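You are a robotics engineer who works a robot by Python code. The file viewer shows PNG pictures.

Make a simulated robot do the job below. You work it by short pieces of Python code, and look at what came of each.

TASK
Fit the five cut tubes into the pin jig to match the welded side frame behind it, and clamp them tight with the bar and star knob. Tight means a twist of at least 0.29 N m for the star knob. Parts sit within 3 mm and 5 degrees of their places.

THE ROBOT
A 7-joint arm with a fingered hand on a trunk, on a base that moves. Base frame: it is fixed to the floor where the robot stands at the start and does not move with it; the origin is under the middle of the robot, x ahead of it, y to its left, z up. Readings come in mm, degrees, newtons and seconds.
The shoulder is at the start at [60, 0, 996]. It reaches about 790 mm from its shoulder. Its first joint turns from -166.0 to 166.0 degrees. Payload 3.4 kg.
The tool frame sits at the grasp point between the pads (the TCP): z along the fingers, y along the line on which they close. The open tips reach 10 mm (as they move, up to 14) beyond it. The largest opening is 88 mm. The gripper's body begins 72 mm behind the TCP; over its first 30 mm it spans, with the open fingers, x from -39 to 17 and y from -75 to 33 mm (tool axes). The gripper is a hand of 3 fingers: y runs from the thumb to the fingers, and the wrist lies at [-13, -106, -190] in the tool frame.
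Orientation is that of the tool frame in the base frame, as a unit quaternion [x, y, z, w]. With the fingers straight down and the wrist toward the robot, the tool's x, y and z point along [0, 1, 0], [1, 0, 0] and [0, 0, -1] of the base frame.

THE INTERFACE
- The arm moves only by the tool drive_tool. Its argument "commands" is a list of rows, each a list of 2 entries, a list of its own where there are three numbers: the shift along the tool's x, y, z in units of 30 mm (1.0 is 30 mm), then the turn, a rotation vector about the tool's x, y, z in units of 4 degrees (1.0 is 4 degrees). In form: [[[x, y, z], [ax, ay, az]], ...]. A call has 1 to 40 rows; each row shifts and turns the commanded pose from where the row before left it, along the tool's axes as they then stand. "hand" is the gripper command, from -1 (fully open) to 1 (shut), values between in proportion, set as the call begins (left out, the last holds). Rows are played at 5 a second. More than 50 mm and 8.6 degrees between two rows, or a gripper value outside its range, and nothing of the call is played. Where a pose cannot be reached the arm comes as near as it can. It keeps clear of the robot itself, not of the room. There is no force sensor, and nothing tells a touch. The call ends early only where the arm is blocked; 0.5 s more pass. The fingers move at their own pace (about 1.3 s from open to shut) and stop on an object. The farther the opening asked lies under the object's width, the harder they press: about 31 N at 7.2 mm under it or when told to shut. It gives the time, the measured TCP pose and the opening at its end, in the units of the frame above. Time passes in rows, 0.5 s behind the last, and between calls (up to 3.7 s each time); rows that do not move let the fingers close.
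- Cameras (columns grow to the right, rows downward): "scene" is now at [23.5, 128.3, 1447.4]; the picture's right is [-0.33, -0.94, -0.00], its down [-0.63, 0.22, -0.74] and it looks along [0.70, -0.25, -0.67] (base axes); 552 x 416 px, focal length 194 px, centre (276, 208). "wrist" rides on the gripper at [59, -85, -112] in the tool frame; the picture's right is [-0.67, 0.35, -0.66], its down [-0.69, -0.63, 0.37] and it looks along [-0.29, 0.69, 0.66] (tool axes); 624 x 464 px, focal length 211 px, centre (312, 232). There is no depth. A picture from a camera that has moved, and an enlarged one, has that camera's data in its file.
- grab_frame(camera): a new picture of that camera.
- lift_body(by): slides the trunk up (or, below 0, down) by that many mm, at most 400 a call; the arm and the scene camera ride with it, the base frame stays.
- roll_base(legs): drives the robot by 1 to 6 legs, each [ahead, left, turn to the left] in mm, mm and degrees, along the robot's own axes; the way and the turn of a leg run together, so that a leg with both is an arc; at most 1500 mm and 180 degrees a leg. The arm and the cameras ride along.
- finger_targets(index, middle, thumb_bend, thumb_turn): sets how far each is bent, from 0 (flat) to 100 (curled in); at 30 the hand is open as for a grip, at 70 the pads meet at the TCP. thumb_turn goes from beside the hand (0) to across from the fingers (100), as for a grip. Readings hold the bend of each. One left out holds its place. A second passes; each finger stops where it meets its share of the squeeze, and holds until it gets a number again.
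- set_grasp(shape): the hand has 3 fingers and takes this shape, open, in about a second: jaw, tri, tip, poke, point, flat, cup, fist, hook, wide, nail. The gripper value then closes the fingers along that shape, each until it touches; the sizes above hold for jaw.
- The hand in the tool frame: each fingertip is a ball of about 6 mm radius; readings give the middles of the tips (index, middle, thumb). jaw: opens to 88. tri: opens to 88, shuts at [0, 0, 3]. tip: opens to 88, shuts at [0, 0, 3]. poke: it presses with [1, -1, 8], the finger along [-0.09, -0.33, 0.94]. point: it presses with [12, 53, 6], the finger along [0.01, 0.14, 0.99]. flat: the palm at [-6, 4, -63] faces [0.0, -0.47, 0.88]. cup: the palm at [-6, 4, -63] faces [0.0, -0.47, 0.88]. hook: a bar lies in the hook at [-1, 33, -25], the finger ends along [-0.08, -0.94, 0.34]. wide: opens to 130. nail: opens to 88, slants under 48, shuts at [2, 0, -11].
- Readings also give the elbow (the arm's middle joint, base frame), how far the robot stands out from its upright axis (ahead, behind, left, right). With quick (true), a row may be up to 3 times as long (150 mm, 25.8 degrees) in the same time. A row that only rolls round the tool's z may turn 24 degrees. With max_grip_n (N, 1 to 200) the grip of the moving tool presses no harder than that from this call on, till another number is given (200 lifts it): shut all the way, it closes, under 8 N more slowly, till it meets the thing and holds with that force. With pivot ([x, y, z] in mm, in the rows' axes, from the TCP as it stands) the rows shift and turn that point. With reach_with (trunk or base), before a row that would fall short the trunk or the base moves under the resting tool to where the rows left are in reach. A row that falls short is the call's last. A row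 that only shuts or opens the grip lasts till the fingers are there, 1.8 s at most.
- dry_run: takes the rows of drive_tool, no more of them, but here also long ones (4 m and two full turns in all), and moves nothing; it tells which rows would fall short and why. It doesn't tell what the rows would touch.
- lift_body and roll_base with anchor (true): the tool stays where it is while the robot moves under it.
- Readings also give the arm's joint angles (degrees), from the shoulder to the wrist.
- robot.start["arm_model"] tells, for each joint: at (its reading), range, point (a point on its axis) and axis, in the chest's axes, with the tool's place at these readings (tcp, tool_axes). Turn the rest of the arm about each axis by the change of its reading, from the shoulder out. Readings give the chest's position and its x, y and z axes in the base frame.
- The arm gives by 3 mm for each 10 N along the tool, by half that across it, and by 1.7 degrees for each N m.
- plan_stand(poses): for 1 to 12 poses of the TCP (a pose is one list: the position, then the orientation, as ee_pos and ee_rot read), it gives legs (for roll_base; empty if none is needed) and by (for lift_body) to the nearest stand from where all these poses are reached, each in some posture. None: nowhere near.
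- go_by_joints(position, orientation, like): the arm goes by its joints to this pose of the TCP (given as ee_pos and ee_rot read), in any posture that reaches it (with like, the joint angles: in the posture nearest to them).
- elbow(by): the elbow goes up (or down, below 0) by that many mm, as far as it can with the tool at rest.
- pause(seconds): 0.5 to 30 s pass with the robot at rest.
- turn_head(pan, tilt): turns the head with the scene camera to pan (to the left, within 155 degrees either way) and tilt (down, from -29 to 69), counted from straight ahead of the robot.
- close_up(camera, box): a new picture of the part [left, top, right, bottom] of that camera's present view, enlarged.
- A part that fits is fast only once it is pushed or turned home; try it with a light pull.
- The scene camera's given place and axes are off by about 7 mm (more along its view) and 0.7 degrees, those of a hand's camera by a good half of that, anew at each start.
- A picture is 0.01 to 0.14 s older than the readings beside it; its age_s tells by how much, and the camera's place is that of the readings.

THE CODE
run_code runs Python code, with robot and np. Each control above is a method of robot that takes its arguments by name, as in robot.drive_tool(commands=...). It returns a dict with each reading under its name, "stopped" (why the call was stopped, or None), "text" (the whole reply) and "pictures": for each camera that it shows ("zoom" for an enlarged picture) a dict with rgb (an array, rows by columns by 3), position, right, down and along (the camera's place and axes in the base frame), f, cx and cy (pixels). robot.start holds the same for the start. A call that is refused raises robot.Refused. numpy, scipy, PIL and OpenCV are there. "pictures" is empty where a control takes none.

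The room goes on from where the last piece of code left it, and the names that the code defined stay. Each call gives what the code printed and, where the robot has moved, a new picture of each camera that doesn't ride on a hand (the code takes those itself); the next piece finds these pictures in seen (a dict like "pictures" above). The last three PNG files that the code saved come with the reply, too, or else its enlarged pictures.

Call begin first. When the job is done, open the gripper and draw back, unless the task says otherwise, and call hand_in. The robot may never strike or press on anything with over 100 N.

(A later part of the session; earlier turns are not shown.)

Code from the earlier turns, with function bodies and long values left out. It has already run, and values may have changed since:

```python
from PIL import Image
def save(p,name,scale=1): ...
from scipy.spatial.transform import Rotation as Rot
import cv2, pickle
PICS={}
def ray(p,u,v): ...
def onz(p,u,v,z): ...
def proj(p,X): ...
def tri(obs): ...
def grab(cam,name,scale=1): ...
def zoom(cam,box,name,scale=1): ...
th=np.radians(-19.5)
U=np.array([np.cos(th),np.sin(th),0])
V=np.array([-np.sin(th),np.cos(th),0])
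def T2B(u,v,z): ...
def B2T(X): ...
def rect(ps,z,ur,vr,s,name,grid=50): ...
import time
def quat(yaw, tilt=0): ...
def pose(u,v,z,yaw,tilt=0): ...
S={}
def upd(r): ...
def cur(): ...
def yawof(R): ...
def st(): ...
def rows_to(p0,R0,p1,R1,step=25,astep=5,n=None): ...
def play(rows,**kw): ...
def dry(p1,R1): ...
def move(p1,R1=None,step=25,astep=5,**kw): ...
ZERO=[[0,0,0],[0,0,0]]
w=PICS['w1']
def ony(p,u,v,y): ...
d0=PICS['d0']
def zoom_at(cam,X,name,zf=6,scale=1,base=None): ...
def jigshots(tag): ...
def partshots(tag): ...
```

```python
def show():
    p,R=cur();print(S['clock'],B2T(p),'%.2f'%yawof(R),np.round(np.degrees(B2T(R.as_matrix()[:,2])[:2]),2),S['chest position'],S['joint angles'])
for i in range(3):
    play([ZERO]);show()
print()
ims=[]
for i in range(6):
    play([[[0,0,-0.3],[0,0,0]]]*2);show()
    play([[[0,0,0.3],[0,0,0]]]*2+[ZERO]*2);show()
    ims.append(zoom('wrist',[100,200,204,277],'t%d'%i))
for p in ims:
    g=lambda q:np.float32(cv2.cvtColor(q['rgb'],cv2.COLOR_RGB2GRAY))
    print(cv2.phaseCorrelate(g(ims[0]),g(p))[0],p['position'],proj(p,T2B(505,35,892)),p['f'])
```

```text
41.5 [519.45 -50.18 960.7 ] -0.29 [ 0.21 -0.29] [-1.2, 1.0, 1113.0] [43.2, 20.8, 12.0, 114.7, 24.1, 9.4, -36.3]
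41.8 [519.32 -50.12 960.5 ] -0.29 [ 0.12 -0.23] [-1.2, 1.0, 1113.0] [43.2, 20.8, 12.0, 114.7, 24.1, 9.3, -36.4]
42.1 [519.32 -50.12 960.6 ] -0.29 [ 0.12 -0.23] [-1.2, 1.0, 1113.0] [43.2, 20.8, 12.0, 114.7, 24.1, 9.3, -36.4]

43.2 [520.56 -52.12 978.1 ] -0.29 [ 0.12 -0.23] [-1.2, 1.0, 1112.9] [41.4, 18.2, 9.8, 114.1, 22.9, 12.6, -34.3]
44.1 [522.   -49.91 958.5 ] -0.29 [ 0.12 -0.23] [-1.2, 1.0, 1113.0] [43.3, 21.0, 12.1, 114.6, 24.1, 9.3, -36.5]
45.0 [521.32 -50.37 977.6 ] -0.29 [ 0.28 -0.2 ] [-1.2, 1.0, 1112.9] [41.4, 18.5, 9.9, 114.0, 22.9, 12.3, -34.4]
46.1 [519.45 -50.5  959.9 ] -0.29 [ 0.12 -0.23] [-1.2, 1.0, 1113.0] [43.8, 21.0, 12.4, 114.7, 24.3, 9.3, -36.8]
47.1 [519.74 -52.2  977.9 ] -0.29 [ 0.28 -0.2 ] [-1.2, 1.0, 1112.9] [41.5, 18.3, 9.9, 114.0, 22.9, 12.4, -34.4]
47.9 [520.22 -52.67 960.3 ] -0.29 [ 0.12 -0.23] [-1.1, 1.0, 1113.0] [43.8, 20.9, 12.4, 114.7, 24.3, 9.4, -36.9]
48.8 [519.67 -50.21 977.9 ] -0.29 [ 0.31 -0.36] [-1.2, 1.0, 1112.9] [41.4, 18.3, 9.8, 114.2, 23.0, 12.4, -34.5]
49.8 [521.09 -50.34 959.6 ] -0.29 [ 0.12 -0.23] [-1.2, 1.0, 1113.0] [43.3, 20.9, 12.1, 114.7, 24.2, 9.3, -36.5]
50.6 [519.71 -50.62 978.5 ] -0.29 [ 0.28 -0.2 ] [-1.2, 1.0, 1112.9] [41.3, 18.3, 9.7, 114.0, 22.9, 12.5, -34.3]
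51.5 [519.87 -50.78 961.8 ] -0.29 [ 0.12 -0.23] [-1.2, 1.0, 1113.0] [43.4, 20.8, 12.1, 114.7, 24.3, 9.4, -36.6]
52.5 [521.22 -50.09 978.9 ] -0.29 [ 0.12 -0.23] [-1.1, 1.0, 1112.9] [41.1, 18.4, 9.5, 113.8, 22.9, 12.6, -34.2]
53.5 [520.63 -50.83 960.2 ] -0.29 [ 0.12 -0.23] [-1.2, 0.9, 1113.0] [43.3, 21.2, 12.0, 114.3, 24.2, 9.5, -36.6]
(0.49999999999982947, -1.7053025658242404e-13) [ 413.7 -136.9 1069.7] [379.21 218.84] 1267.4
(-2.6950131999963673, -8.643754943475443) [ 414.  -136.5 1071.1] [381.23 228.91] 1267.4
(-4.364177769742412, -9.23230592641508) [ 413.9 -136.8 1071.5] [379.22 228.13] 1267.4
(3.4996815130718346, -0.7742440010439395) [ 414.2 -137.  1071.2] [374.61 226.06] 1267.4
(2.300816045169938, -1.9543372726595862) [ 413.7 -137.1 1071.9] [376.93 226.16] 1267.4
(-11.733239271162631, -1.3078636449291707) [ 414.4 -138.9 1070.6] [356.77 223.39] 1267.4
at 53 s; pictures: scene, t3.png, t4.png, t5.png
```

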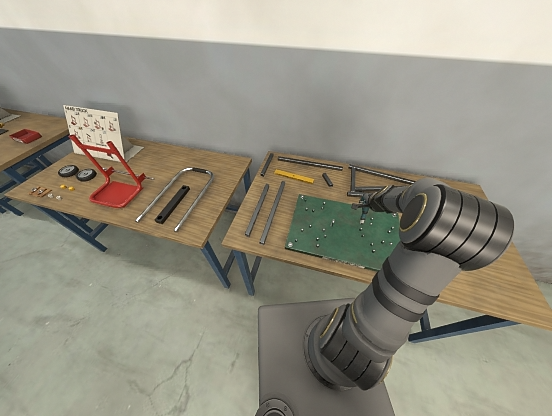

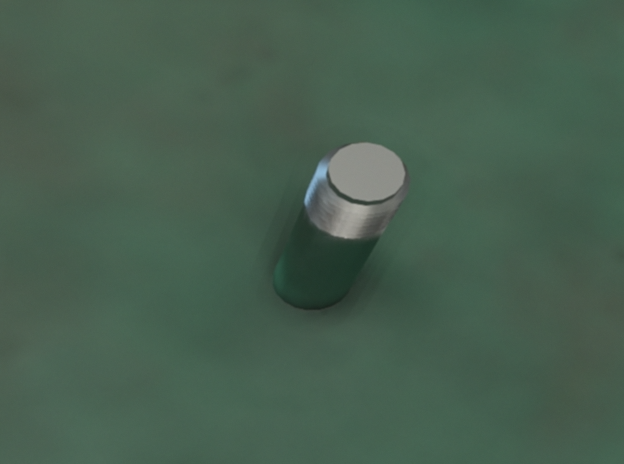

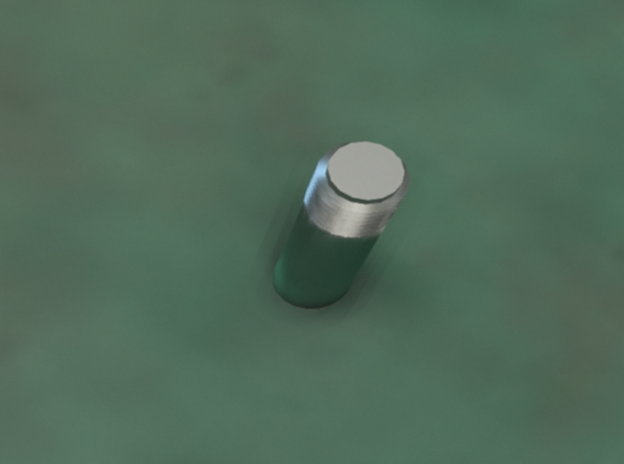

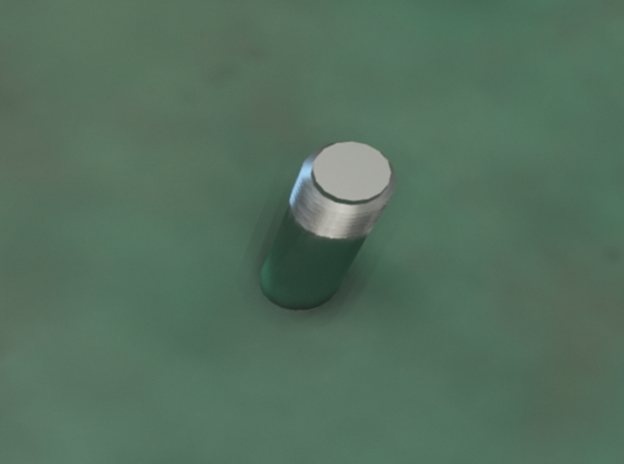

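```python
def studtop():
    p=zoom('wrist',[100,200,204,277],'t')
    g=cv2.cvtColor(p['rgb'],cv2.COLOR_RGB2GRAY).astype(np.float32)
    res=cv2.matchTemplate(g,TM,cv2.TM_CCOEFF_NORMED);_,_,_,l=cv2.minMaxLoc(res)
    c=np.array(l)+50.
    X=onz(p,c[0],c[1],898)
    return c,B2T(X),B2T(p['position'])
TM=cv2.cvtColor(PICS['t4']['rgb'],cv2.COLOR_RGB2GRAY).astype(np.float32)[120:220,316:416].copy()
def rep(tag): print(tag,S['clock'],B2T(S['ee_pos']),*studtop())
for i in range(2):
    upd(robot.pause(seconds=1));rep('pause')
for i in range(6):
    play([[[0,0.5/30,0],[0,0,0]]]+[ZERO]*3);rep('y+0.5')
for i in range(3):
    play([[[0,-1/30,0],[0,0,0]]]+[ZERO]*3);rep('y-1')
for i in range(4):
    play([[[0,0,-1/30],[0,0,0]]]*10+[[[0,0,1/30],[0,0,0]]]*10+[ZERO]*3);rep('slow up/down')
for i in range(4):
    play([[[0,0,-10/30],[0,0,0]]]*1+[[[0,0,10/30],[0,0,0]]]*1+[ZERO]*6);rep('fast up/down')
```

```text
pause 54.5 [520.76 -50.89 960.3 ] [350. 171.] [507.2   39.17 898.  ] [ 437.     7.4 1070.6]
pause 55.5 [520.76 -50.89 960.3 ] [350. 171.] [507.22  39.07 898.  ] [ 437.03    7.3  1070.6 ]
y+0.5 56.3 [520.76 -50.89 960.2 ] [350. 171.] [507.19  39.17 898.  ] [ 437.     7.4 1070.6]
y+0.5 57.2 [520.76 -50.89 960.3 ] [350. 171.] [507.21  39.16 898.  ] [ 437.     7.4 1070.6]
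y+0.5 58.1 [523.46 -51.63 959.8 ] [348. 175.] [506.24  38.89 898.  ] [ 436.94    7.27 1069.9 ]
y+0.5 59.0 [522.4  -50.73 959.8 ] [344. 183.] [506.79  40.42 898.  ] [ 438.35    9.26 1071.4 ]
y+0.5 59.9 [522.85 -51.1  959.5 ] [339. 182.] [505.94  39.   898.  ] [ 437.53    7.38 1071.  ]
y+0.5 60.8 [522.85 -51.1  959.5 ] [339. 182.] [505.91  39.08 898.  ] [ 437.5     7.47 1071.  ]
y-1 61.7 [522.85 -51.1  959.5 ] [339. 182.] [505.95  38.99 898.  ] [ 437.53    7.38 1071.  ]
y-1 62.6 [520.83 -51.39 960.  ] [347. 174.] [507.1  40.2 898. ] [ 437.96    8.27 1070.2 ]
y-1 63.5 [520.79 -50.98 960.2 ] [363. 169.] [506.84  40.18 898.  ] [ 436.02    8.96 1070.4 ]
slow up/down 68.2 [521.11 -50.98 959.8 ] [361. 170.] [506.87  40.11 898.  ] [ 436.46    8.9  1070.  ]
slow up/down 72.9 [520.83 -51.71 959.7 ] [356. 170.] [505.25  39.85 898.  ] [ 435.14    8.44 1070.1 ]
slow up/down 77.6 [519.59 -50.88 958.9 ] [362. 166.] [506.63  39.92 898.  ] [ 435.33    8.5  1071.  ]
slow up/down 82.3 [520.95 -52.62 960.8 ] [347. 172.] [506.16  39.94 898.  ] [ 436.35    8.02 1071.7 ]
fast up/down 84.0 [520.9  -50.09 960.2 ] [359. 169.] [505.64  40.47 898.  ] [ 435.19    9.2  1070.5 ]
fast up/down 85.7 [519.01 -52.25 959.8 ] [356. 162.] [506.98  40.35 898.  ] [ 436.29    8.21 1069.7 ]
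fast up/down 87.4 [518.42 -50.87 959.6 ] [362. 167.] [506.74  39.56 898.  ] [ 435.94    8.29 1069.9 ]
fast up/down 89.1 [522.4  -51.05 960.5 ] [355. 174.] [506.45  40.28 898.  ] [ 436.4     8.78 1071.2 ]
at 89 s; pictures: scene, t.png
```

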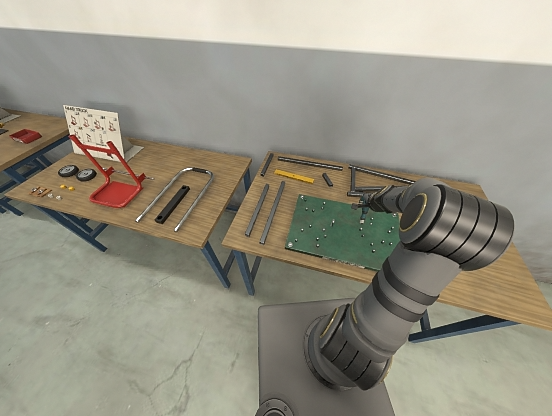

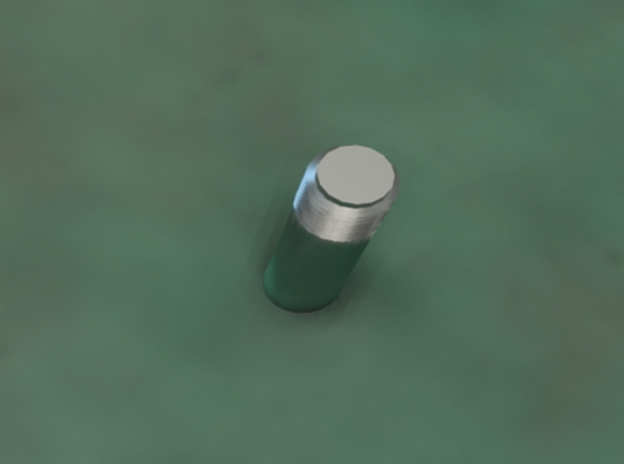

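```python
px=[(451,410),(569,410),(562,450),(470,485),(511,485),(510,605),(469,644),(587,612),(599,652),(560,681),(566,722),(448,719),(855,460),(849,500),(966,500),(946,531),(790,554),(802,594),(904,610),(945,610),(846,639),(852,680),(964,643),(635,528)]
c0=np.array(PICS['s0']['position'])
PIN=[]
for i,(x,y) in enumerate(px):
    X=T2B(950-y/1.3,520-x/1.3,850);z=862 if i<23 else 898
    PIN.append(c0+(X-c0)*(z-c0[2])/(850-c0[2]))
PIN=np.array(PIN)
# commanded-pose tracking
CMD={'p':T2B(520.6,-51.0,960.0),'R':cur()[1]}
LOG=[]
def play(rows,**kw):
    r=None
    for i in range(0,len(rows),40):
        ch=rows[i:i+40]
        r=upd(robot.drive_tool(commands=ch,**kw))
        for s,w_ in ch:
            CMD['p']=CMD['p']+CMD['R'].apply(np.array(s)*30);CMD['R']=CMD['R']*Rot.from_rotvec(np.radians(np.array(w_)*4))
        if r.get('stopped'):
            print(r['text'][:400]);resync();break
    p,R=cur();LOG.append((B2T(p-CMD['p']),np.degrees(B2T((R*CMD['R'].inv()).as_rotvec()))))
    return r
def resync(): CMD['p'],CMD['R']=cur()
def move(p1,R1=None,step=25,astep=5,settle=2,**kw):
    if R1 is None:R1=CMD['R']
    return play(rows_to(CMD['p'],CMD['R'],np.array(p1,float),R1,step,astep)+[ZERO]*settle,**kw)
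def st():
    p,R=cur(); z=R.as_matrix()[:,2]
    print('t',S['clock'],'uvz',B2T(p),'yaw %.2f'%yawof(R),'err',*LOG[-1],'gap',S['finger_gap'],'J',S['joint angles'],'base',S['robot x, y, heading'],'cz',S['chest position'][2])
VIEWS=[]
def pinview(tag,cam='wrist'):
    b=grab(cam,tag);H,W=b['rgb'].shape[:2]
    q=proj(b,PIN);zs={}
    for i in range(len(PIN)):
        if (PIN[i]-b['position'])@b['along']>30 and 8<q[i,0]<W-8 and 8<q[i,1]<H-8:
            w_=W/6;h_=H/6
            x0=round(min(max(q[i,0]-w_/2,0),W-w_-1));y0=round(min(max(q[i,1]-h_/2,0),H-h_-1))
            zs[i]=robot.close_up(camera=cam,box=[x0,y0,x0+round(w_),y0+round(h_)])['pictures']['zoom']
    v=dict(tag=tag,cam=cam,base=b,zs=zs,ee=cur(),cmd=(CMD['p'].copy(),CMD['R']));VIEWS.append(v);return v
t0=time.time()
for k,(u,v,z,yaw,tilt) in enumerate([(500,-80,950,0,0),(480,-120,1010,0,20),(500,-40,950,45,0),(470,-20,980,80,15)]):
    move(T2B(u,v,z),quat(yaw,tilt));st();pinview('v%d'%k)
print(time.time()-t0)
def patch(p,X,half=12,s=8):
    g=(np.arange(2*half*s+1)-half*s)/s
    XX=X-g[:,None,None]*U-g[None,:,None]*V
    q=proj(p,XX).astype(np.float32)-0.5
    return cv2.remap(np.ascontiguousarray(p['rgb']),q[...,0],q[...,1],cv2.INTER_CUBIC)
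def sheet(ims,n,name):
    h,w_=ims[0].shape[:2];out=np.zeros((h*int(np.ceil(len(ims)/n)),w_*n,3),np.uint8)
    for i,im in enumerate(ims): out[i//n*h:i//n*h+h,i%n*w_:i%n*w_+w_]=im
    Image.fromarray(out).save(name)
for k in (0,3):
    sheet([patch(p,PIN[i]) for i,p in VIEWS[k]['zs'].items()],6,'sh%d.png'%k)
```

```text
t 90.1 uvz [500.61 -79.66 952.  ] yaw -0.29 err [0.61 0.34 2.  ] [-0.23 -0.12 -0.29] gap 87.3 J [58.8, 21.4, 23.2, 118.0, 27.6, 7.6, -46.4] base [-0.9, -0.9, -0.0] cz 1113.0
t 91.5 uvz [ 482.39 -120.49 1010.1 ] yaw 0.29 err [ 2.39 -0.49  0.1 ] [-0.22 -0.06  0.37] gap 87.7 J [42.0, 22.2, 1.3, 96.2, 7.7, 46.0, -26.3] base [-0.9, -0.9, -0.0] cz 1113.0
t 94.1 uvz [499.79 -41.12 949.3 ] yaw 45.08 err [-0.21 -1.12 -0.7 ] [-0.05 -0.22  0.08] gap 87.7 J [61.9, 30.9, 25.3, 104.6, 36.5, 37.0, -94.8] base [-0.9, -0.9, -0.0] cz 1113.5
t 96.3 uvz [469.32 -19.77 979.9 ] yaw 79.92 err [-0.68  0.23 -0.1 ] [-0.07 -0.16 -0.04] gap 87.7 J [50.8, 28.4, 23.1, 96.5, 13.3, 57.9, -98.0] base [-0.9, -0.9, -0.0] cz 1113.5
51.437639474868774
at 96 s; pictures: scene, v3.png, sh0.png, sh3.png
```

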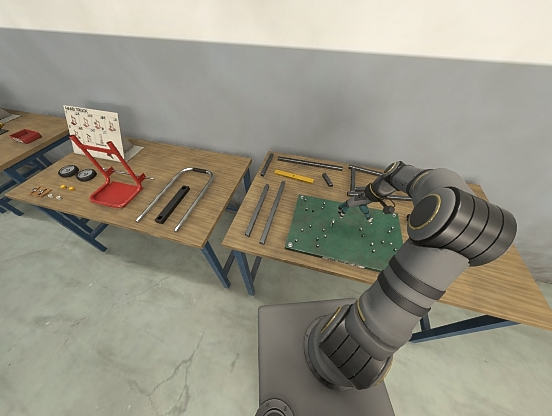

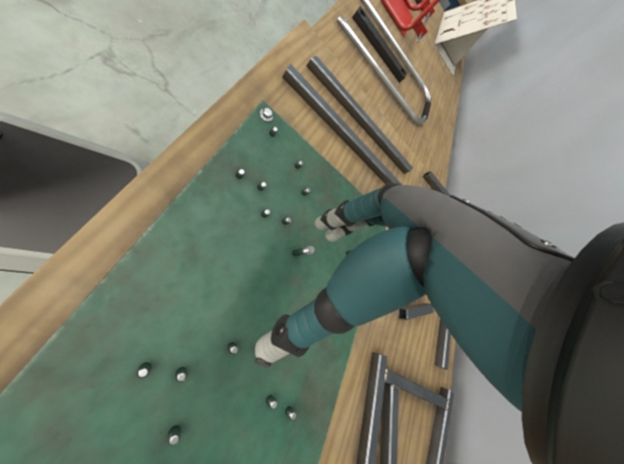

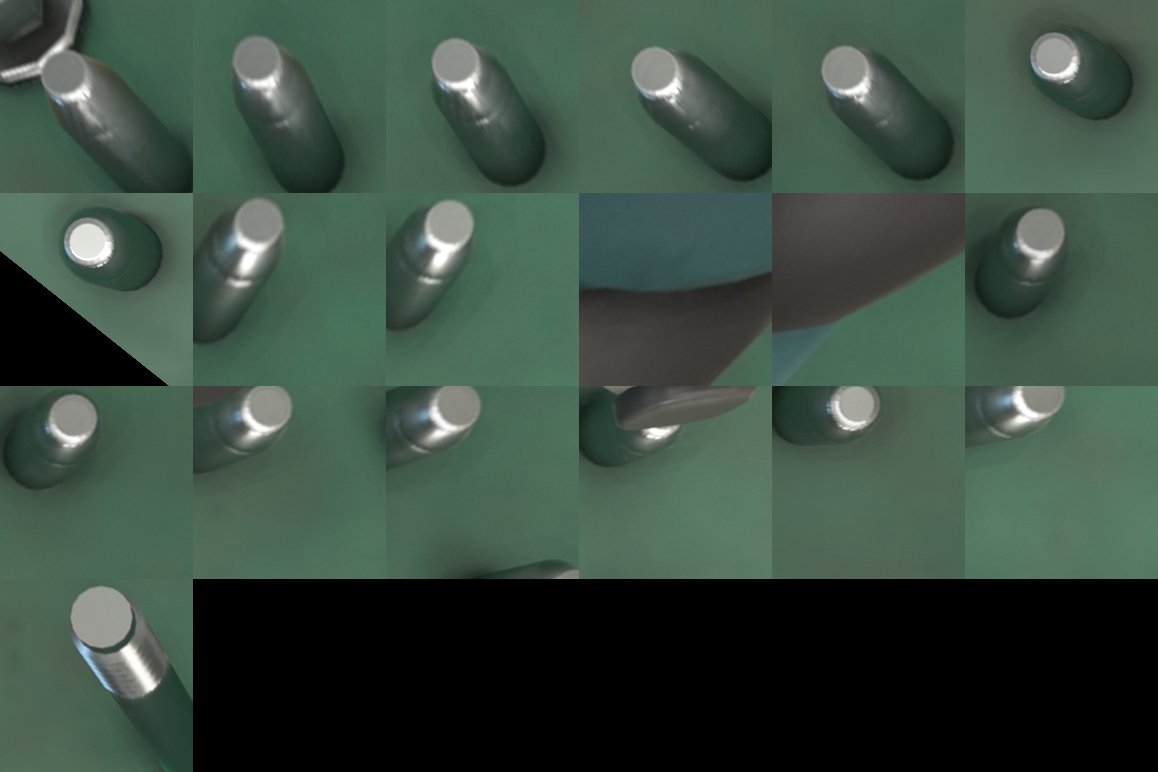

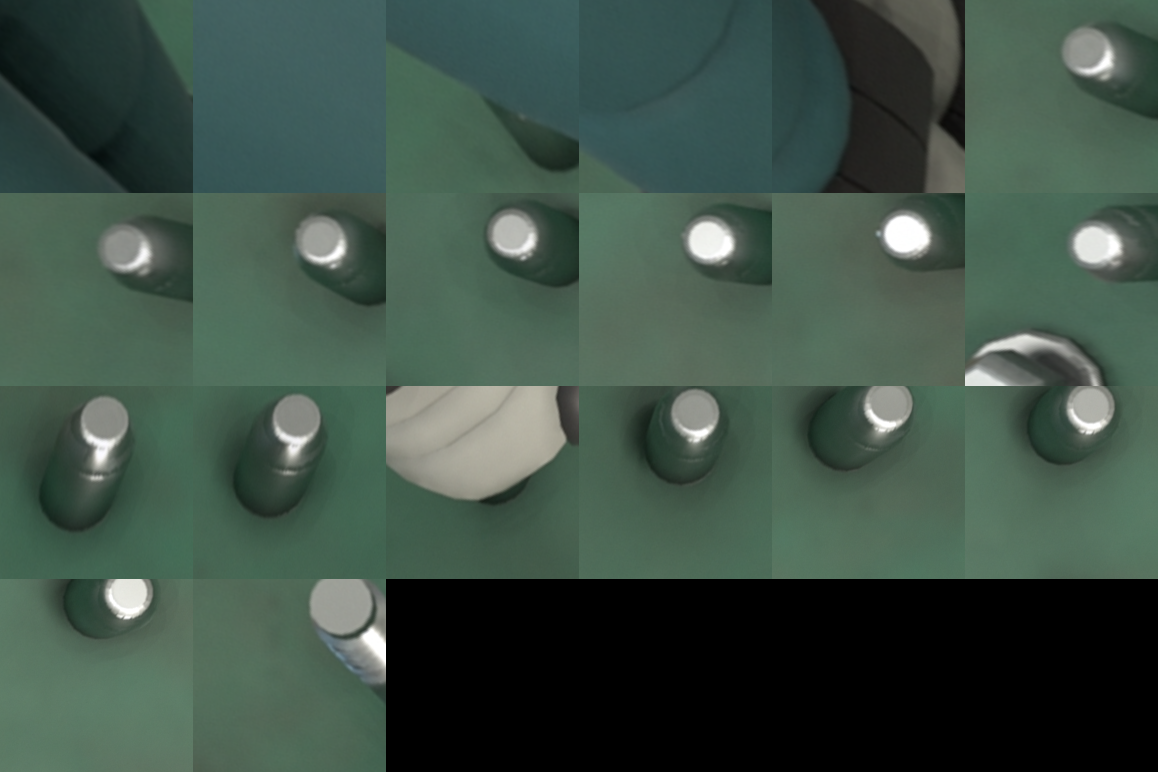

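```python
for k,(u,v,z,yaw,tilt) in enumerate([(560,20,950,20,0),(450,-200,970,30,10),(480,-170,950,0,0),(520,60,960,-30,0),(470,0,1000,-20,20)]):
    move(T2B(u,v,z),quat(yaw,tilt));st();pinview('v%d'%(k+4))
def disc(r,s=8):
    n=int(np.ceil(r*s))+1;y,x=np.mgrid[-n:n+1,-n:n+1];k=np.clip(r*s+0.5-np.hypot(x,y),0,1).astype(np.float32);return k/k.sum()
def detect(p,X,stud=False,half=16,search=12,s=8):
    im=patch(p,X,half,s).astype(np.float32)
    g=im.mean(2);sat=np.abs(im[...,1]-im[...,0])+np.abs(im[...,2]-im[...,1])
    R0=3.9 if stud else 2.9
    f=lambda a,k:cv2.filter2D(a,-1,k)
    k=disc(R0-0.85);m=f(g,k);sd=np.sqrt(np.maximum(f(g*g,k)-m*m,0));sa=f(sat,k)
    gs=cv2.GaussianBlur(g,(0,0),1.0);gx=cv2.Sobel(gs,cv2.CV_32F,1,0)/8;gy=cv2.Sobel(gs,cv2.CV_32F,0,1)/8
    mag=np.minimum(np.hypot(gx,gy),8)
    n=int((R0+1)*s);y,x=np.mgrid[-n:n+1,-n:n+1];rr=np.hypot(x,y)/s
    ring=np.exp(-((rr-R0)/0.3)**2).astype(np.float32);ring/=ring.sum()
    e=f(mag,ring);ein=f(mag,disc(R0-0.5))
    sc=e-1.0*ein-0.15*sd-0.15*np.maximum(sa-15,0)-0.1*np.maximum(125-m,0)
    y,x=np.mgrid[:g.shape[0],:g.shape[1]];sc[np.hypot(x-half*s,y-half*s)>search*s]=-99
    j,i=np.unravel_index(sc.argmax(),sc.shape)
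    Xd=X-(j/s-half)*U-(i/s-half)*V
    return Xd,float(sc[j,i])
def detect_view(v,search=12,thr=1.2,sheetname=None,cor=None):
    v['obs']={};ims=[]
    for i,p in v['zs'].items():
        pp=cor(p) if cor else p
        Xd,sc=detect(pp,PIN[i],i==23,search=search,half=int(search+6))
        if sc>thr:
            q=proj(pp,Xd);v['obs'][i]=np.array([(q[0]-p['cx'])/p['f'],(q[1]-p['cy'])/p['f']])
        im=patch(pp,Xd,6,8).copy();cv2.circle(im,(48,48),int((3.9 if i==23 else 2.9)*8),(255,0,0) if sc>thr else (0,0,255),1);cv2.putText(im,'%d %.1f'%(i,sc),(1,10),0,0.35,(255,255,0),1);ims.append(im)
    return ims
ims=[]
for v in VIEWS: ims+=detect_view(v)
sheet(ims,15,'sh.png')
```

```text
t 99.3 uvz [560.61  20.2  949.5 ] yaw 20.15 err [ 0.61  0.2  -0.5 ] [ 0.05 -0.15  0.15] gap 87.7 J [40.0, 30.7, 16.3, 102.6, 31.7, 17.0, -57.0] base [-0.9, -0.9, -0.0] cz 1113.5
t 101.9 uvz [ 449.73 -201.11  969.4 ] yaw 30.02 err [-0.27 -1.11 -0.6 ] [ 0.12 -0.01 -0.  ] gap 87.7 J [68.4, 29.9, 13.0, 95.7, 25.6, 47.6, -84.3] base [-0.9, -0.9, -0.0] cz 1113.5
t 104.3 uvz [ 480.22 -170.69  950.6 ] yaw 0.12 err [ 0.22 -0.69  0.6 ] [-0.    0.    0.12] gap 87.7 J [68.1, 24.8, 18.0, 112.1, 45.0, 17.6, -74.5] base [-0.9, -0.9, -0.0] cz 1113.5
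t 107.1 uvz [519.49  59.95 958.9 ] yaw -30.01 err [-0.51 -0.05 -1.1 ] [-0.1  -0.23 -0.  ] gap 87.7 J [-47.9, 42.2, -66.1, 113.0, 32.6, 20.9, 20.2] base [-0.9, -0.9, -0.0] cz 1113.5
t 108.7 uvz [468.59   0.55 999.  ] yaw -19.89 err [-1.41  0.55 -1.  ] [ 0.09 -0.27  0.05] gap 87.7 J [-29.0, 25.6, -60.5, 109.1, 27.1, 43.1, -3.8] base [-0.9, -0.9, -0.0] cz 1113.5
at 109 s; pictures: scene, v7.png, v8.png, sh.png
```

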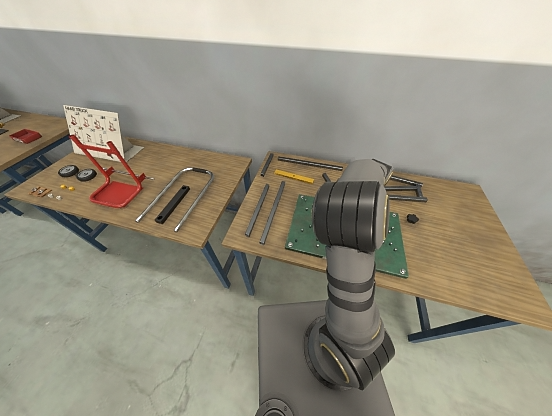

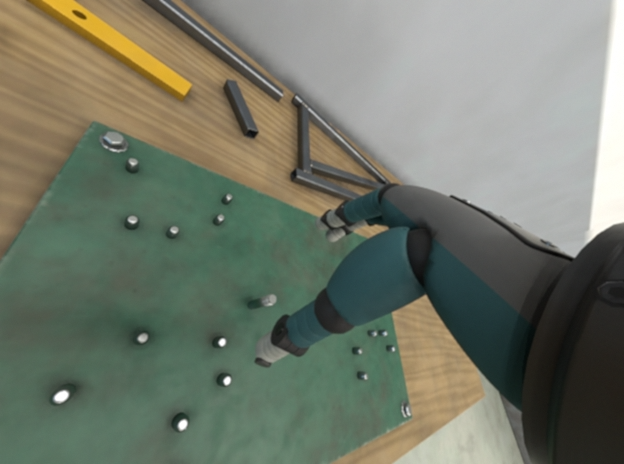

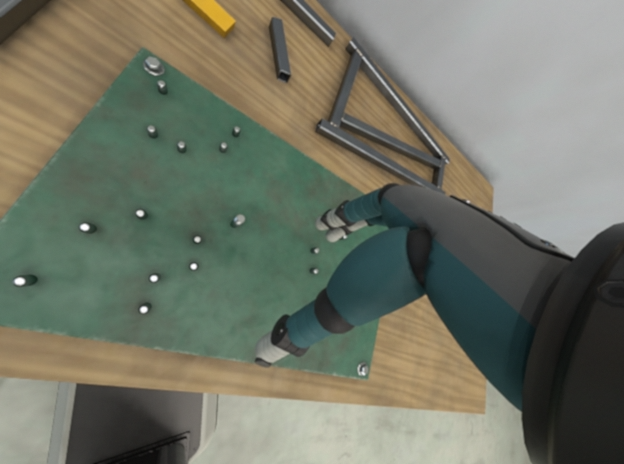

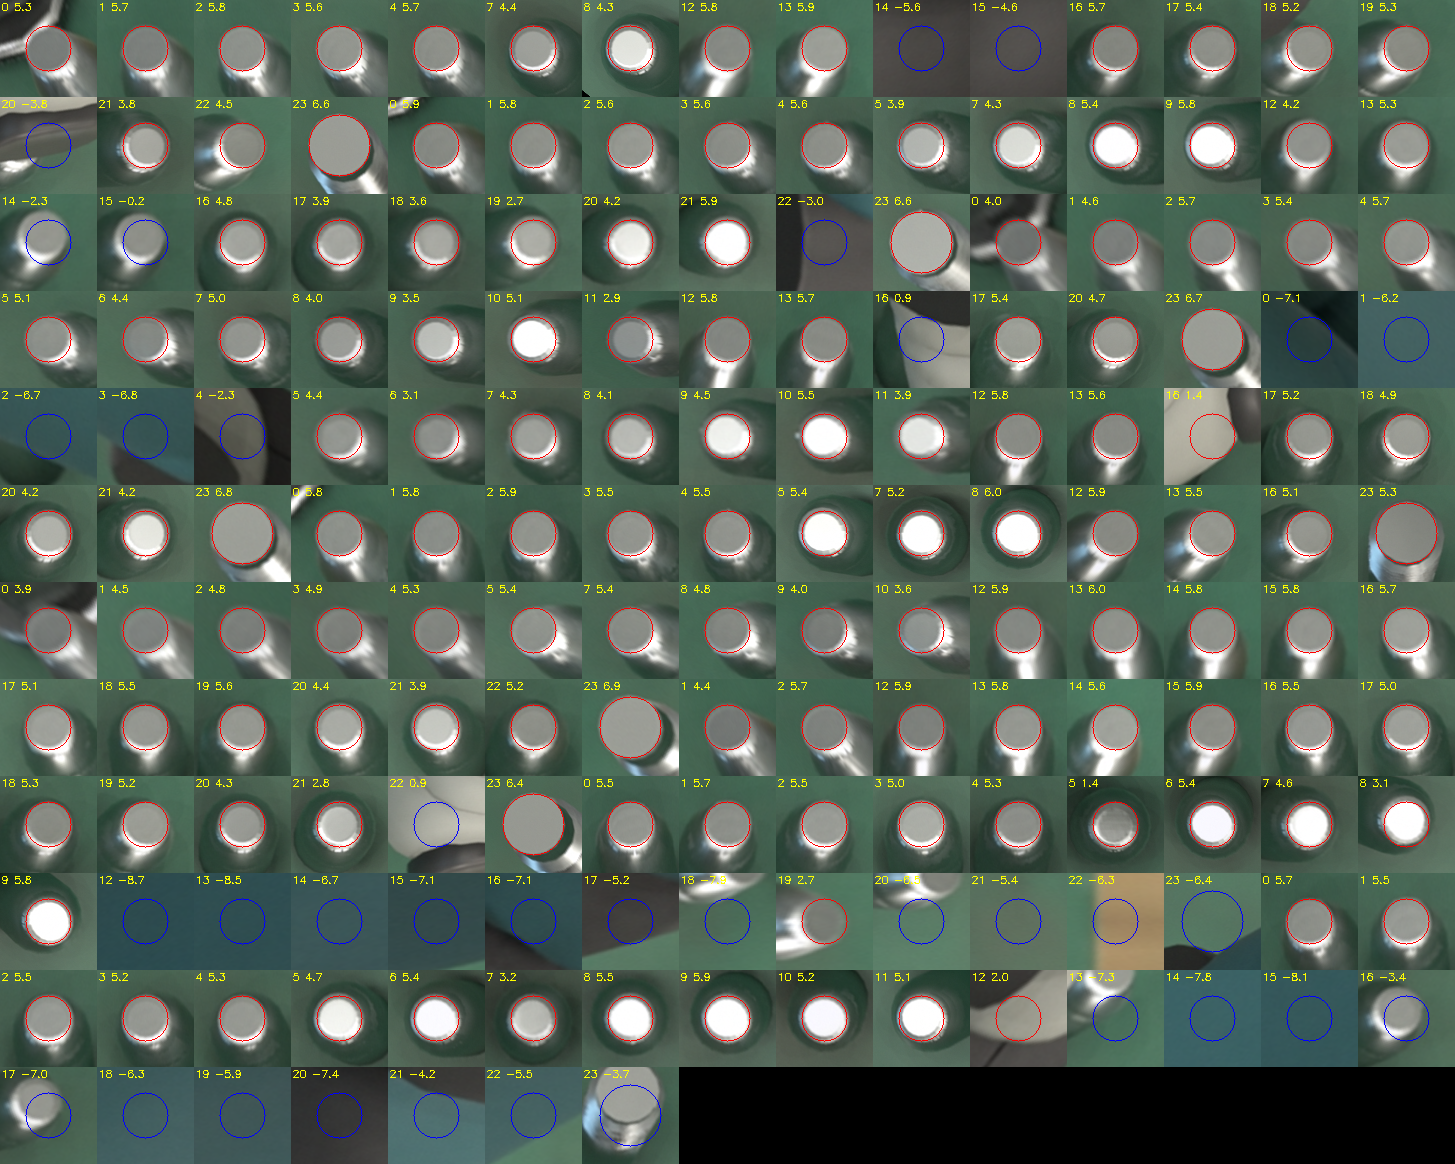

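```python
from scipy.optimize import least_squares
def inside(p,X,m=25):
    q=proj(p,X);H,W=p['rgb'].shape[:2];return m<q[0]<W-m and m<q[1]<H-m
SV=[]
for tag,names in [('jA',['jA_%d'%i for i in range(5)]),('jB',['jB_%d'%i for i in range(5)]),('jC',['jC_%d'%i for i in range(5)]),('s0',['m%d'%i for i in range(6)]),('pA',['pA_%d'%i for i in range(6)]),('pC',['pC_%d'%i for i in range(6)])]:
    zs={}
    for i in range(24):
        for n in names:
            if inside(PICS[n],PIN[i],12): zs[i]=PICS[n];break
    v=dict(tag=tag,cam='scene',base=PICS[names[0]],zs=zs);detect_view(v,thr=2.0);SV.append(v);print(tag,len(zs),len(v['obs']))
for v in VIEWS: detect_view(v,thr=2.5)
def camRT(p):
    M=np.stack([p['right'],p['down'],p['along']],1);return np.array(p['position'],float),Rot.from_matrix(M)
def apply_off(c,R,d): return c+R.apply(d[:3]),R*Rot.from_rotvec(np.radians(d[3:]))
def withRT(p,c,R):
    q=dict(p);M=R.as_matrix();q.update(position=c,right=M[:,0],down=M[:,1],along=M[:,2]);return q
def BA(views):
    nv=len(views)
    def unpack(x):
        P=np.zeros((24,3));P[:,:2]=x[:48].reshape(24,2);P[:23,2]=x[48];P[23,2]=x[49]
        return P,{'wrist':x[50:56],'scene':x[56:62]},x[62:].reshape(nv,6)
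    def res(x,det=False):
        P,M,D=unpack(x);out=[];per=[]
        for v,d in zip(views,D):
            c,R=apply_off(*camRT(v['base']),M[v['cam']]+d)
            ids=list(v['obs']);
            if ids:
                Xc=R.inv().apply(P[ids]-c);e=(Xc[:,:2]-np.array([v['obs'][i] for i in ids])*Xc[:,2:])
                sg=0.15 if v['cam']=='wrist' else 0.25
                out.append(e.ravel()/sg);per.append(np.sqrt((e**2).mean()))
            else: per.append(0)
            out.append(d/np.array([.6,.6,.6,.1,.1,.1]))
        out.append(M['wrist']/np.array([4,4,4,.5,.5,.5]));out.append(M['scene']/np.array([7,7,7,.7,.7,.7]))
        return per if det else np.concatenate(out)
    x0=np.concatenate([PIN[:,:2].ravel(),[PIN[0,2],PIN[23,2]],np.zeros(12+6*nv)])
    s=least_squares(res,x0,loss='soft_l1',f_scale=2)
    P,M,D=unpack(s.x)
    for v,d,e in zip(views,D,res(s.x,True)): v['d']=d;print(v['tag'],len(v['obs']),'rms %.2f'%e,d)
    return P,M
PIN,MOUNT=BA(VIEWS+SV);print(MOUNT)
def cor(p,cam,d=0): return withRT(p,*apply_off(*camRT(p),MOUNT[cam]+d))
for v in VIEWS+SV: detect_view(v,search=2.5,thr=2.5 if v['cam']=='wrist' else 1.5,cor=lambda p:cor(p,v['cam'],v['d']))
PIN,MOUNT=BA(VIEWS+SV);print(MOUNT)
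for i in range(24):print(i,B2T(PIN[i]))
for a,b in [(1,2),(12,13),(9,10),(20,21),(3,4),(18,19),(7,8),(16,17),(0,14),(11,22)]:print(a,b,'%.2f'%np.linalg.norm(PIN[a]-PIN[b]))
```

```text
jA 24 15
jB 24 15
jC 24 9
s0 24 22
pA 15 13
pC 13 6
v0 16 rms 0.07 [-0.98 -0.34 -0.17 -0.06 -0.08 -0.02]
v1 18 rms 0.07 [ 0.14 -0.4   0.32  0.01  0.04 -0.05]
v2 17 rms 0.07 [-0.6  -0.28 -0.18 -0.08  0.12  0.04]
v3 14 rms 0.09 [ 1.32  0.18 -0.54 -0.03  0.04 -0.05]
v4 12 rms 0.10 [-0.43  0.03  0.09 -0.02 -0.01 -0.02]
v5 22 rms 0.06 [-0.15  0.53 -0.16 -0.05  0.13 -0.03]
v6 13 rms 0.05 [-0.83 -0.7   0.42  0.03  0.02  0.02]
v7 10 rms 5.33 [ 5.74  1.55  3.61  0.04 -1.78  0.58]
v8 12 rms 0.06 [ 0.35 -0.09 -1.08  0.15 -0.04 -0.06]
jA 15 rms 0.11 [ 0.15  0.15 -0.06 -0.   -0.02  0.  ]
jB 15 rms 0.09 [-0.16  0.01  0.   -0.03  0.   -0.  ]
jC 9 rms 0.07 [-0.12  0.13  0.18 -0.05 -0.02 -0.02]
s0 22 rms 0.08 [ 0.11 -0.15 -0.05 -0.    0.01  0.01]
pA 13 rms 0.08 [ 0.1  -0.05 -0.19  0.05  0.03 -0.01]
pC 6 rms 0.10 [-0.08 -0.14  0.19  0.03  0.    0.01]
{'wrist': array([ 0.07, -1.22, 10.08, -0.65, -0.03,  0.31]), 'scene': array([ 0.28, -6.08, 11.87, -0.37, -0.15, -0.28])}
v0 16 rms 0.05 [-0.57 -0.03  0.11 -0.01 -0.1   0.01]
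v1 20 rms 0.06 [ 0.33 -0.07  0.5  -0.02 -0.01 -0.02]
v2 17 rms 0.07 [-0.49 -0.58 -0.19 -0.07  0.02  0.09]
v3 14 rms 0.07 [ 0.71 -0.08 -0.51  0.04  0.    0.  ]
v4 12 rms 0.09 [-0.53  0.21  0.24 -0.01 -0.03 -0.01]
v5 22 rms 0.05 [ 0.12  0.49 -0.32 -0.05  0.06 -0.  ]
v6 13 rms 0.03 [-0.39 -0.57  0.55  0.07  0.02  0.05]
v7 10 rms 0.07 [ 0.29  0.4   0.41 -0.01  0.03 -0.06]
v8 15 rms 0.06 [ 0.55  0.15 -0.69  0.05 -0.   -0.05]
jA 22 rms 0.11 [-0.    0.25 -0.02  0.01 -0.    0.  ]
jB 18 rms 0.09 [-0.09 -0.04 -0.18 -0.02 -0.   -0.  ]
jC 12 rms 0.06 [ 0.04 -0.02  0.12 -0.01 -0.03  0.  ]
s0 23 rms 0.09 [-0.04 -0.15  0.05 -0.01  0.01 -0.  ]
pA 14 rms 0.08 [ 0.1   0.03 -0.05  0.01  0.02 -0.02]
pC 8 rms 0.04 [-0.01 -0.11  0.15  0.02  0.    0.  ]
{'wrist': array([ 0.3 , -1.13,  8.64, -0.69,  0.01,  0.19]), 'scene': array([ 0.57, -6.28, 11.46, -0.38, -0.12, -0.35])}
0 [632.82 173.64 853.41]
1 [633.64  84.22 853.41]
2 [603.26  89.25 853.41]
3 [576.41 158.73 853.41]
4 [576.26 127.89 853.41]
5 [486.08 128.35 853.41]
6 [456.28 159.23 853.41]
7 [481.02  69.41 853.41]
8 [451.38  60.72 853.41]
9 [428.74  89.96 853.41]
10 [398.26  85.21 853.41]
11 [399.97 174.71 853.41]
12 [ 597.87 -133.02  853.41]
13 [ 567.49 -127.98  853.41]
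14 [ 568.41 -217.56  853.41]
15 [ 544.7  -202.16  853.41]
16 [525.95 -84.28 853.41]
17 [496.3  -92.89 853.41]
18 [ 484.73 -171.05  853.41]
19 [ 484.63 -201.85  853.41]
20 [ 462.44 -127.46  853.41]
21 [ 431.9  -132.18  853.41]
22 [ 460.78 -216.96  853.41]
23 [515.76  38.64 884.49]
1 2 30.80
12 13 30.80
9 10 30.85
20 21 30.90
3 4 30.84
18 19 30.80
7 8 30.89
16 17 30.88
0 14 396.47
11 22 396.36
at 109 s; pictures: none, as the robot has not moved
```

```python
def cp(name,cam='scene'):
    tag=name.split('_')[0]
    d=0
    for v in VIEWS+SV:
        if v['tag']==tag: d=v['d']
    return cor(PICS[name],cam,d)
def sweep(p1,p2,ur,vr,zs,s=2):
    out=[]
    for z in zs:
        a=[cv2.cvtColor(rect([p],z,ur,vr,s,None,0),cv2.COLOR_RGB2GRAY).astype(np.float32) for p in (p1,p2)]
        a=[cv2.GaussianBlur(x,(0,0),1.5)-cv2.GaussianBlur(x,(0,0),12) for x in a]
        out.append(np.corrcoef(a[0].ravel(),a[1].ravel())[0,1])
    out=np.array(out);return zs[out.argmax()],out.max()
zs=np.arange(815,850,0.25)
print('table',sweep(cp('pA_0'),cp('pC_0'),(330,480),(225,280),zs),sweep(cp('pA_1'),cp('pC_1'),(600,720),(225,280),zs),sweep(cp('pA_5'),cp('pC_5'),(500,590),(-400,-280),zs))
print('jig',sweep(cp('jA_4'),cp('jC_4'),(400,600),(-65,10),zs),sweep(cp('v0','wrist'),cp('v2','wrist'),(450,540),(-55,10),zs))
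def rz(names,z,u,v,hu,hv,s):
    return np.concatenate([rect([cp(n)],z,(u-hu,u+hu),(v-hv,v+hv),s,None,10) for n in names],1)
Image.fromarray(rz(['pA_2','pC_2'],845,865,432,125,35,4)).save('a.png')
Image.fromarray(rz(['pA_4','pC_4'],845,825,82,65,50,5)).save('b.png')
save(PICS['pC_2'],'c.png',2)
```

```text
table (np.float64(820.25), np.float64(0.7074214954186395)) (np.float64(821.0), np.float64(0.9871711280518368)) (np.float64(820.0), np.float64(0.1418222103675187))
jig (np.float64(840.25), np.float64(0.9295723330636071)) (np.float64(840.25), np.float64(0.8742569445385046))
at 109 s; pictures: a.png, b.png, c.png
```

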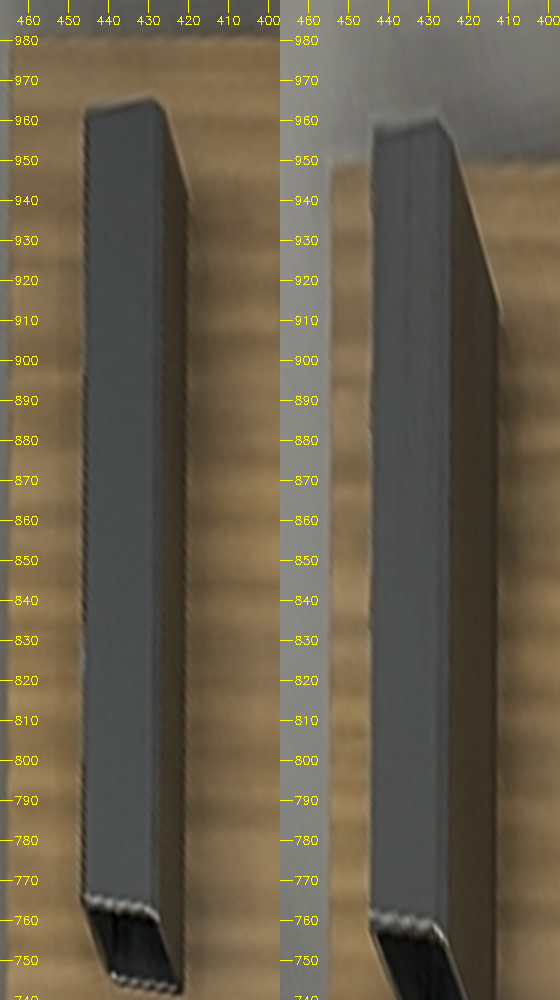

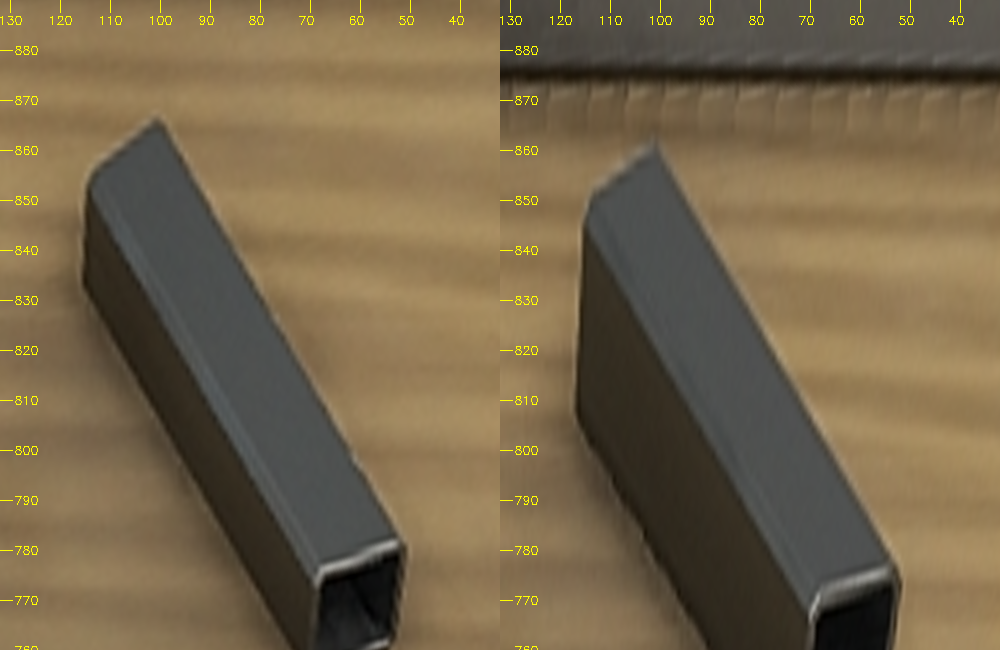

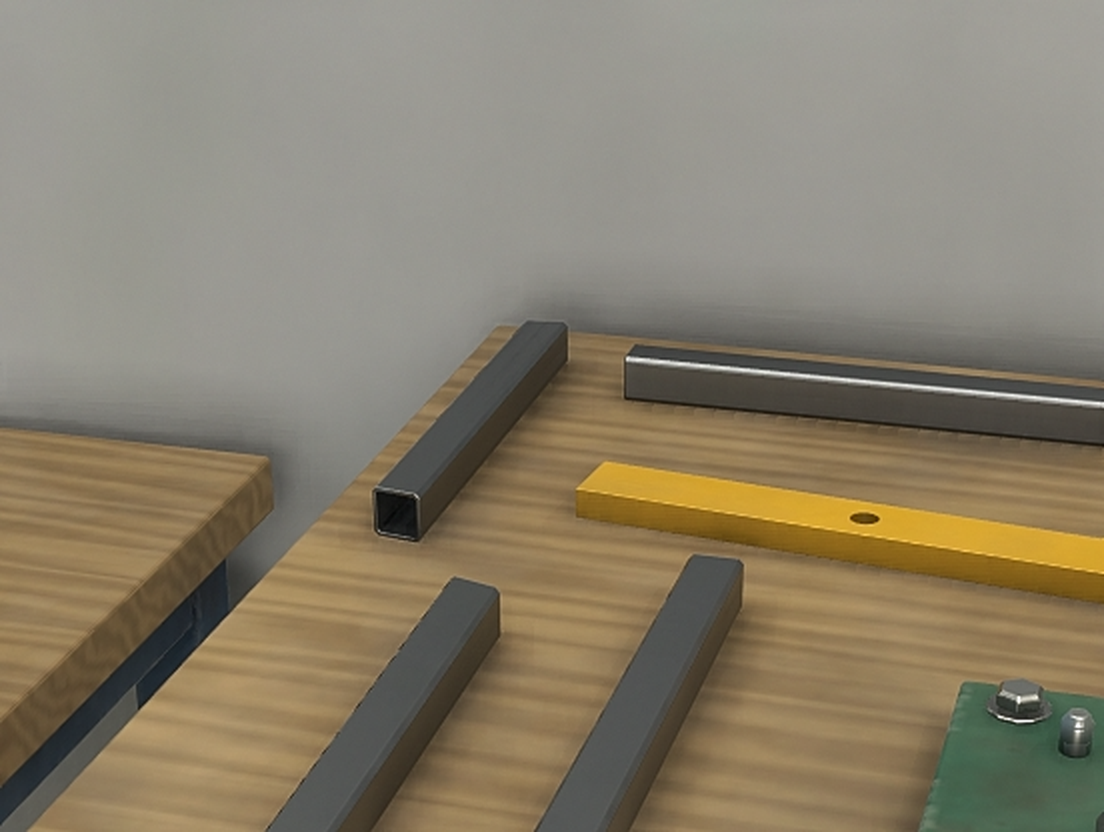

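```python
AM=robot.start['arm_model'];Q0=np.radians(AM['at']);AP=np.array(AM['point']);AX=np.array(AM['axis']);AX/=np.linalg.norm(AX,axis=1)[:,None]
LIM=np.array(AM['range']);TR0=Rot.from_matrix(np.array(AM['tool_axes']).T).as_matrix();TP0=np.array(AM['tcp'])
def rotm(a,t):
    K=np.array([[0,-a[2],a[1]],[a[2],0,-a[0]],[-a[1],a[0],0]]);return np.eye(3)+np.sin(t)*K+(1-np.cos(t))*K@K
def fk(q):
    R=np.eye(3);t=np.zeros(3);pts=[];axs=[]
    for i in range(7):
        pts.append(R@AP[i]+t);axs.append(R@AX[i])
        Ri=rotm(AX[i],np.radians(q[i])-Q0[i]);t=t+R@(AP[i]-Ri@AP[i]);R=R@Ri
    return R@TP0+t,R@TR0,np.array(pts),np.array(axs)
def ik(p,R,q,it=150):
    q=np.array(q,float);mid=LIM.mean(1);hw=(LIM[:,1]-LIM[:,0])/2
    for k in range(it):
        P,Rm,pts,axs=fk(q);e=np.concatenate([(p-P)/200,Rot.from_matrix(R@Rm.T).as_rotvec()])
        J=np.concatenate([np.cross(axs,P-pts).T/200,axs.T]);Jp=J.T@np.linalg.inv(J@J.T+1e-3*np.eye(6))
        g=-0.1*((q-mid)/hw)**5 if k<it-30 else np.zeros(7)
        dq=Jp@e+(np.eye(7)-Jp@J)@g;dq*=min(1,0.3/max(np.abs(dq).max(),1e-9))
        q=np.clip(q+np.degrees(dq),LIM[:,0],LIM[:,1])
    return q,np.linalg.norm(e)*200
def reach(base,cz,u,v,z,yaw,R=None,seed=None):
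    Rb=Rot.from_euler('z',th+np.radians(base[2]));c=T2B(base[0],base[1],cz)
    p=Rb.inv().apply(T2B(u,v,z)-c);R=(Rb.inv()*(quat(yaw) if R is None else R)).as_matrix()
    w=p+R@[-13,-106,-190]-[60,0,0]
    q,e=ik(p,R,seed if seed is not None else [-np.degrees(np.arctan2(w[1],w[0])),30,0,90,0,40,-(yaw-base[2])])
    return 'wd %d err %.1f margin %d q %s'%(np.linalg.norm(w),e,np.minimum(q-LIM[:,0],LIM[:,1]-q).min(),np.round(q))
print(fk(S['joint angles'])[0]+S['chest position'],S['ee_pos'])
T={'railpick':(540,305,833,90),'diagpick':(535,380,833,90),'back':(600,-22,853,-9),'front':(430,-21,853,9),'lcross':(516,143,853,-90),'rcross':(515,-186,853,90),'diag':(491,-21,853,16),'bar+':(516,39,869,90),'bar-':(516,39,869,-90)}
for base in [(0,0,0),(40,100,0),(20,60,0)]:
    print(base)
    for k,t in T.items():print('  ',k,reach(base,1113,*t))
Image.fromarray(np.concatenate([rect([cp('pA_0'),cp('pA_1')],840.4,(335,760),(280,410),3,None,10),rect([cp('pC_0'),cp('pC_1')],840.4,(335,760),(280,410),3,None,10)],1)).save('a.png')
rect([cp('pA_2'),cp('pA_4'),cp('pA_3')],840.4,(730,1000),(-20,470),3,'b.png',10);
```

```text
[ 442.26 -156.17  999.33] [441.9, -155.9, 999.0]
(0, 0, 0)
   railpick wd 539 err 0.0 margin 46 q [-12.  71.  20.  55.  24.  46. -88.]
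   diagpick wd 566 err 0.0 margin 32 q [-25.  81.  13.  34.  26.  51. -79.]
   back wd 439 err 0.0 margin 52 q [-4. 47. -8. 95. -4.  2. 14.]
   front wd 280 err 0.0 margin 10 q [ 47.  33.  36. 136.   3. -17. -34.]
   lcross wd 512 err 0.0 margin 45 q [-53.  69. -40.  68.   5.  70. 116.]
   rcross wd 556 err 0.0 margin 32 q [  46.   77.   35.   44.   -3.   82. -120.]
   diag wd 345 err 0.0 margin 26 q [ 44.  41.  36. 121.   8.  -7. -47.]
   bar+ wd 476 err 0.0 margin 60 q [  32.   58.   35.   82.    9.   53. -106.]
   bar- wd 469 err 0.0 margin 57 q [-46.  58. -40.  85.  -2.  57. 110.]
(40, 100, 0)
   railpick wd 472 err 0.0 margin 57 q [  9.  60.  30.  84.  18.  37. -98.]
   diagpick wd 488 err 0.0 margin 56 q [ -4.  62.  26.  78.  22.  35. -93.]
   back wd 416 err 0.0 margin 45 q [ 25.  44.   9. 102.  -3.  -2.  -8.]
   front wd 281 err 0.0 margin 10 q [ 85.  42.  51. 136.   6.  -8. -64.]
   lcross wd 435 err 0.0 margin 51 q [-54.  57. -43.  96.   2.  51. 111.]
   rcross wd 584 err 9.0 margin 1 q [  43.   95.   26.    4.    1.  106. -130.]
   diag wd 342 err 0.0 margin 25 q [ 72.  46.  45. 122.  12.   1. -70.]
   bar+ wd 463 err 0.0 margin 57 q [  51.   58.   42.   87.   -0.   58. -111.]
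   bar- wd 409 err 0.0 margin 43 q [-40.  49. -41. 104. -10.  42. 107.]
(20, 60, 0)
   railpick wd 501 err 0.0 margin 54 q [  0.  64.  26.  73.  21.  40. -95.]
   diagpick wd 522 err 0.0 margin 50 q [-13.  67.  21.  64.  24.  40. -88.]
   back wd 426 err 0.0 margin 48 q [12. 45.  2. 99. -3. -1.  1.]
   front wd 279 err 0.0 margin 10 q [ 72.  38.  47. 137.   4. -12. -51.]
   lcross wd 468 err 0.0 margin 56 q [-54.  62. -42.  85.   4.  59. 112.]
   rcross wd 574 err 0.0 margin 19 q [  45.   86.   30.   23.   -1.   95. -126.]
   diag wd 343 err 0.0 margin 25 q [ 61.  44.  43. 121.  10.  -3. -61.]
   bar+ wd 469 err 0.0 margin 59 q [  43.   58.   39.   85.    4.   56. -109.]
   bar- wd 434 err 0.0 margin 50 q [-43.  53. -40.  96.  -7.  48. 108.]
at 109 s; pictures: a.png, b.png
```

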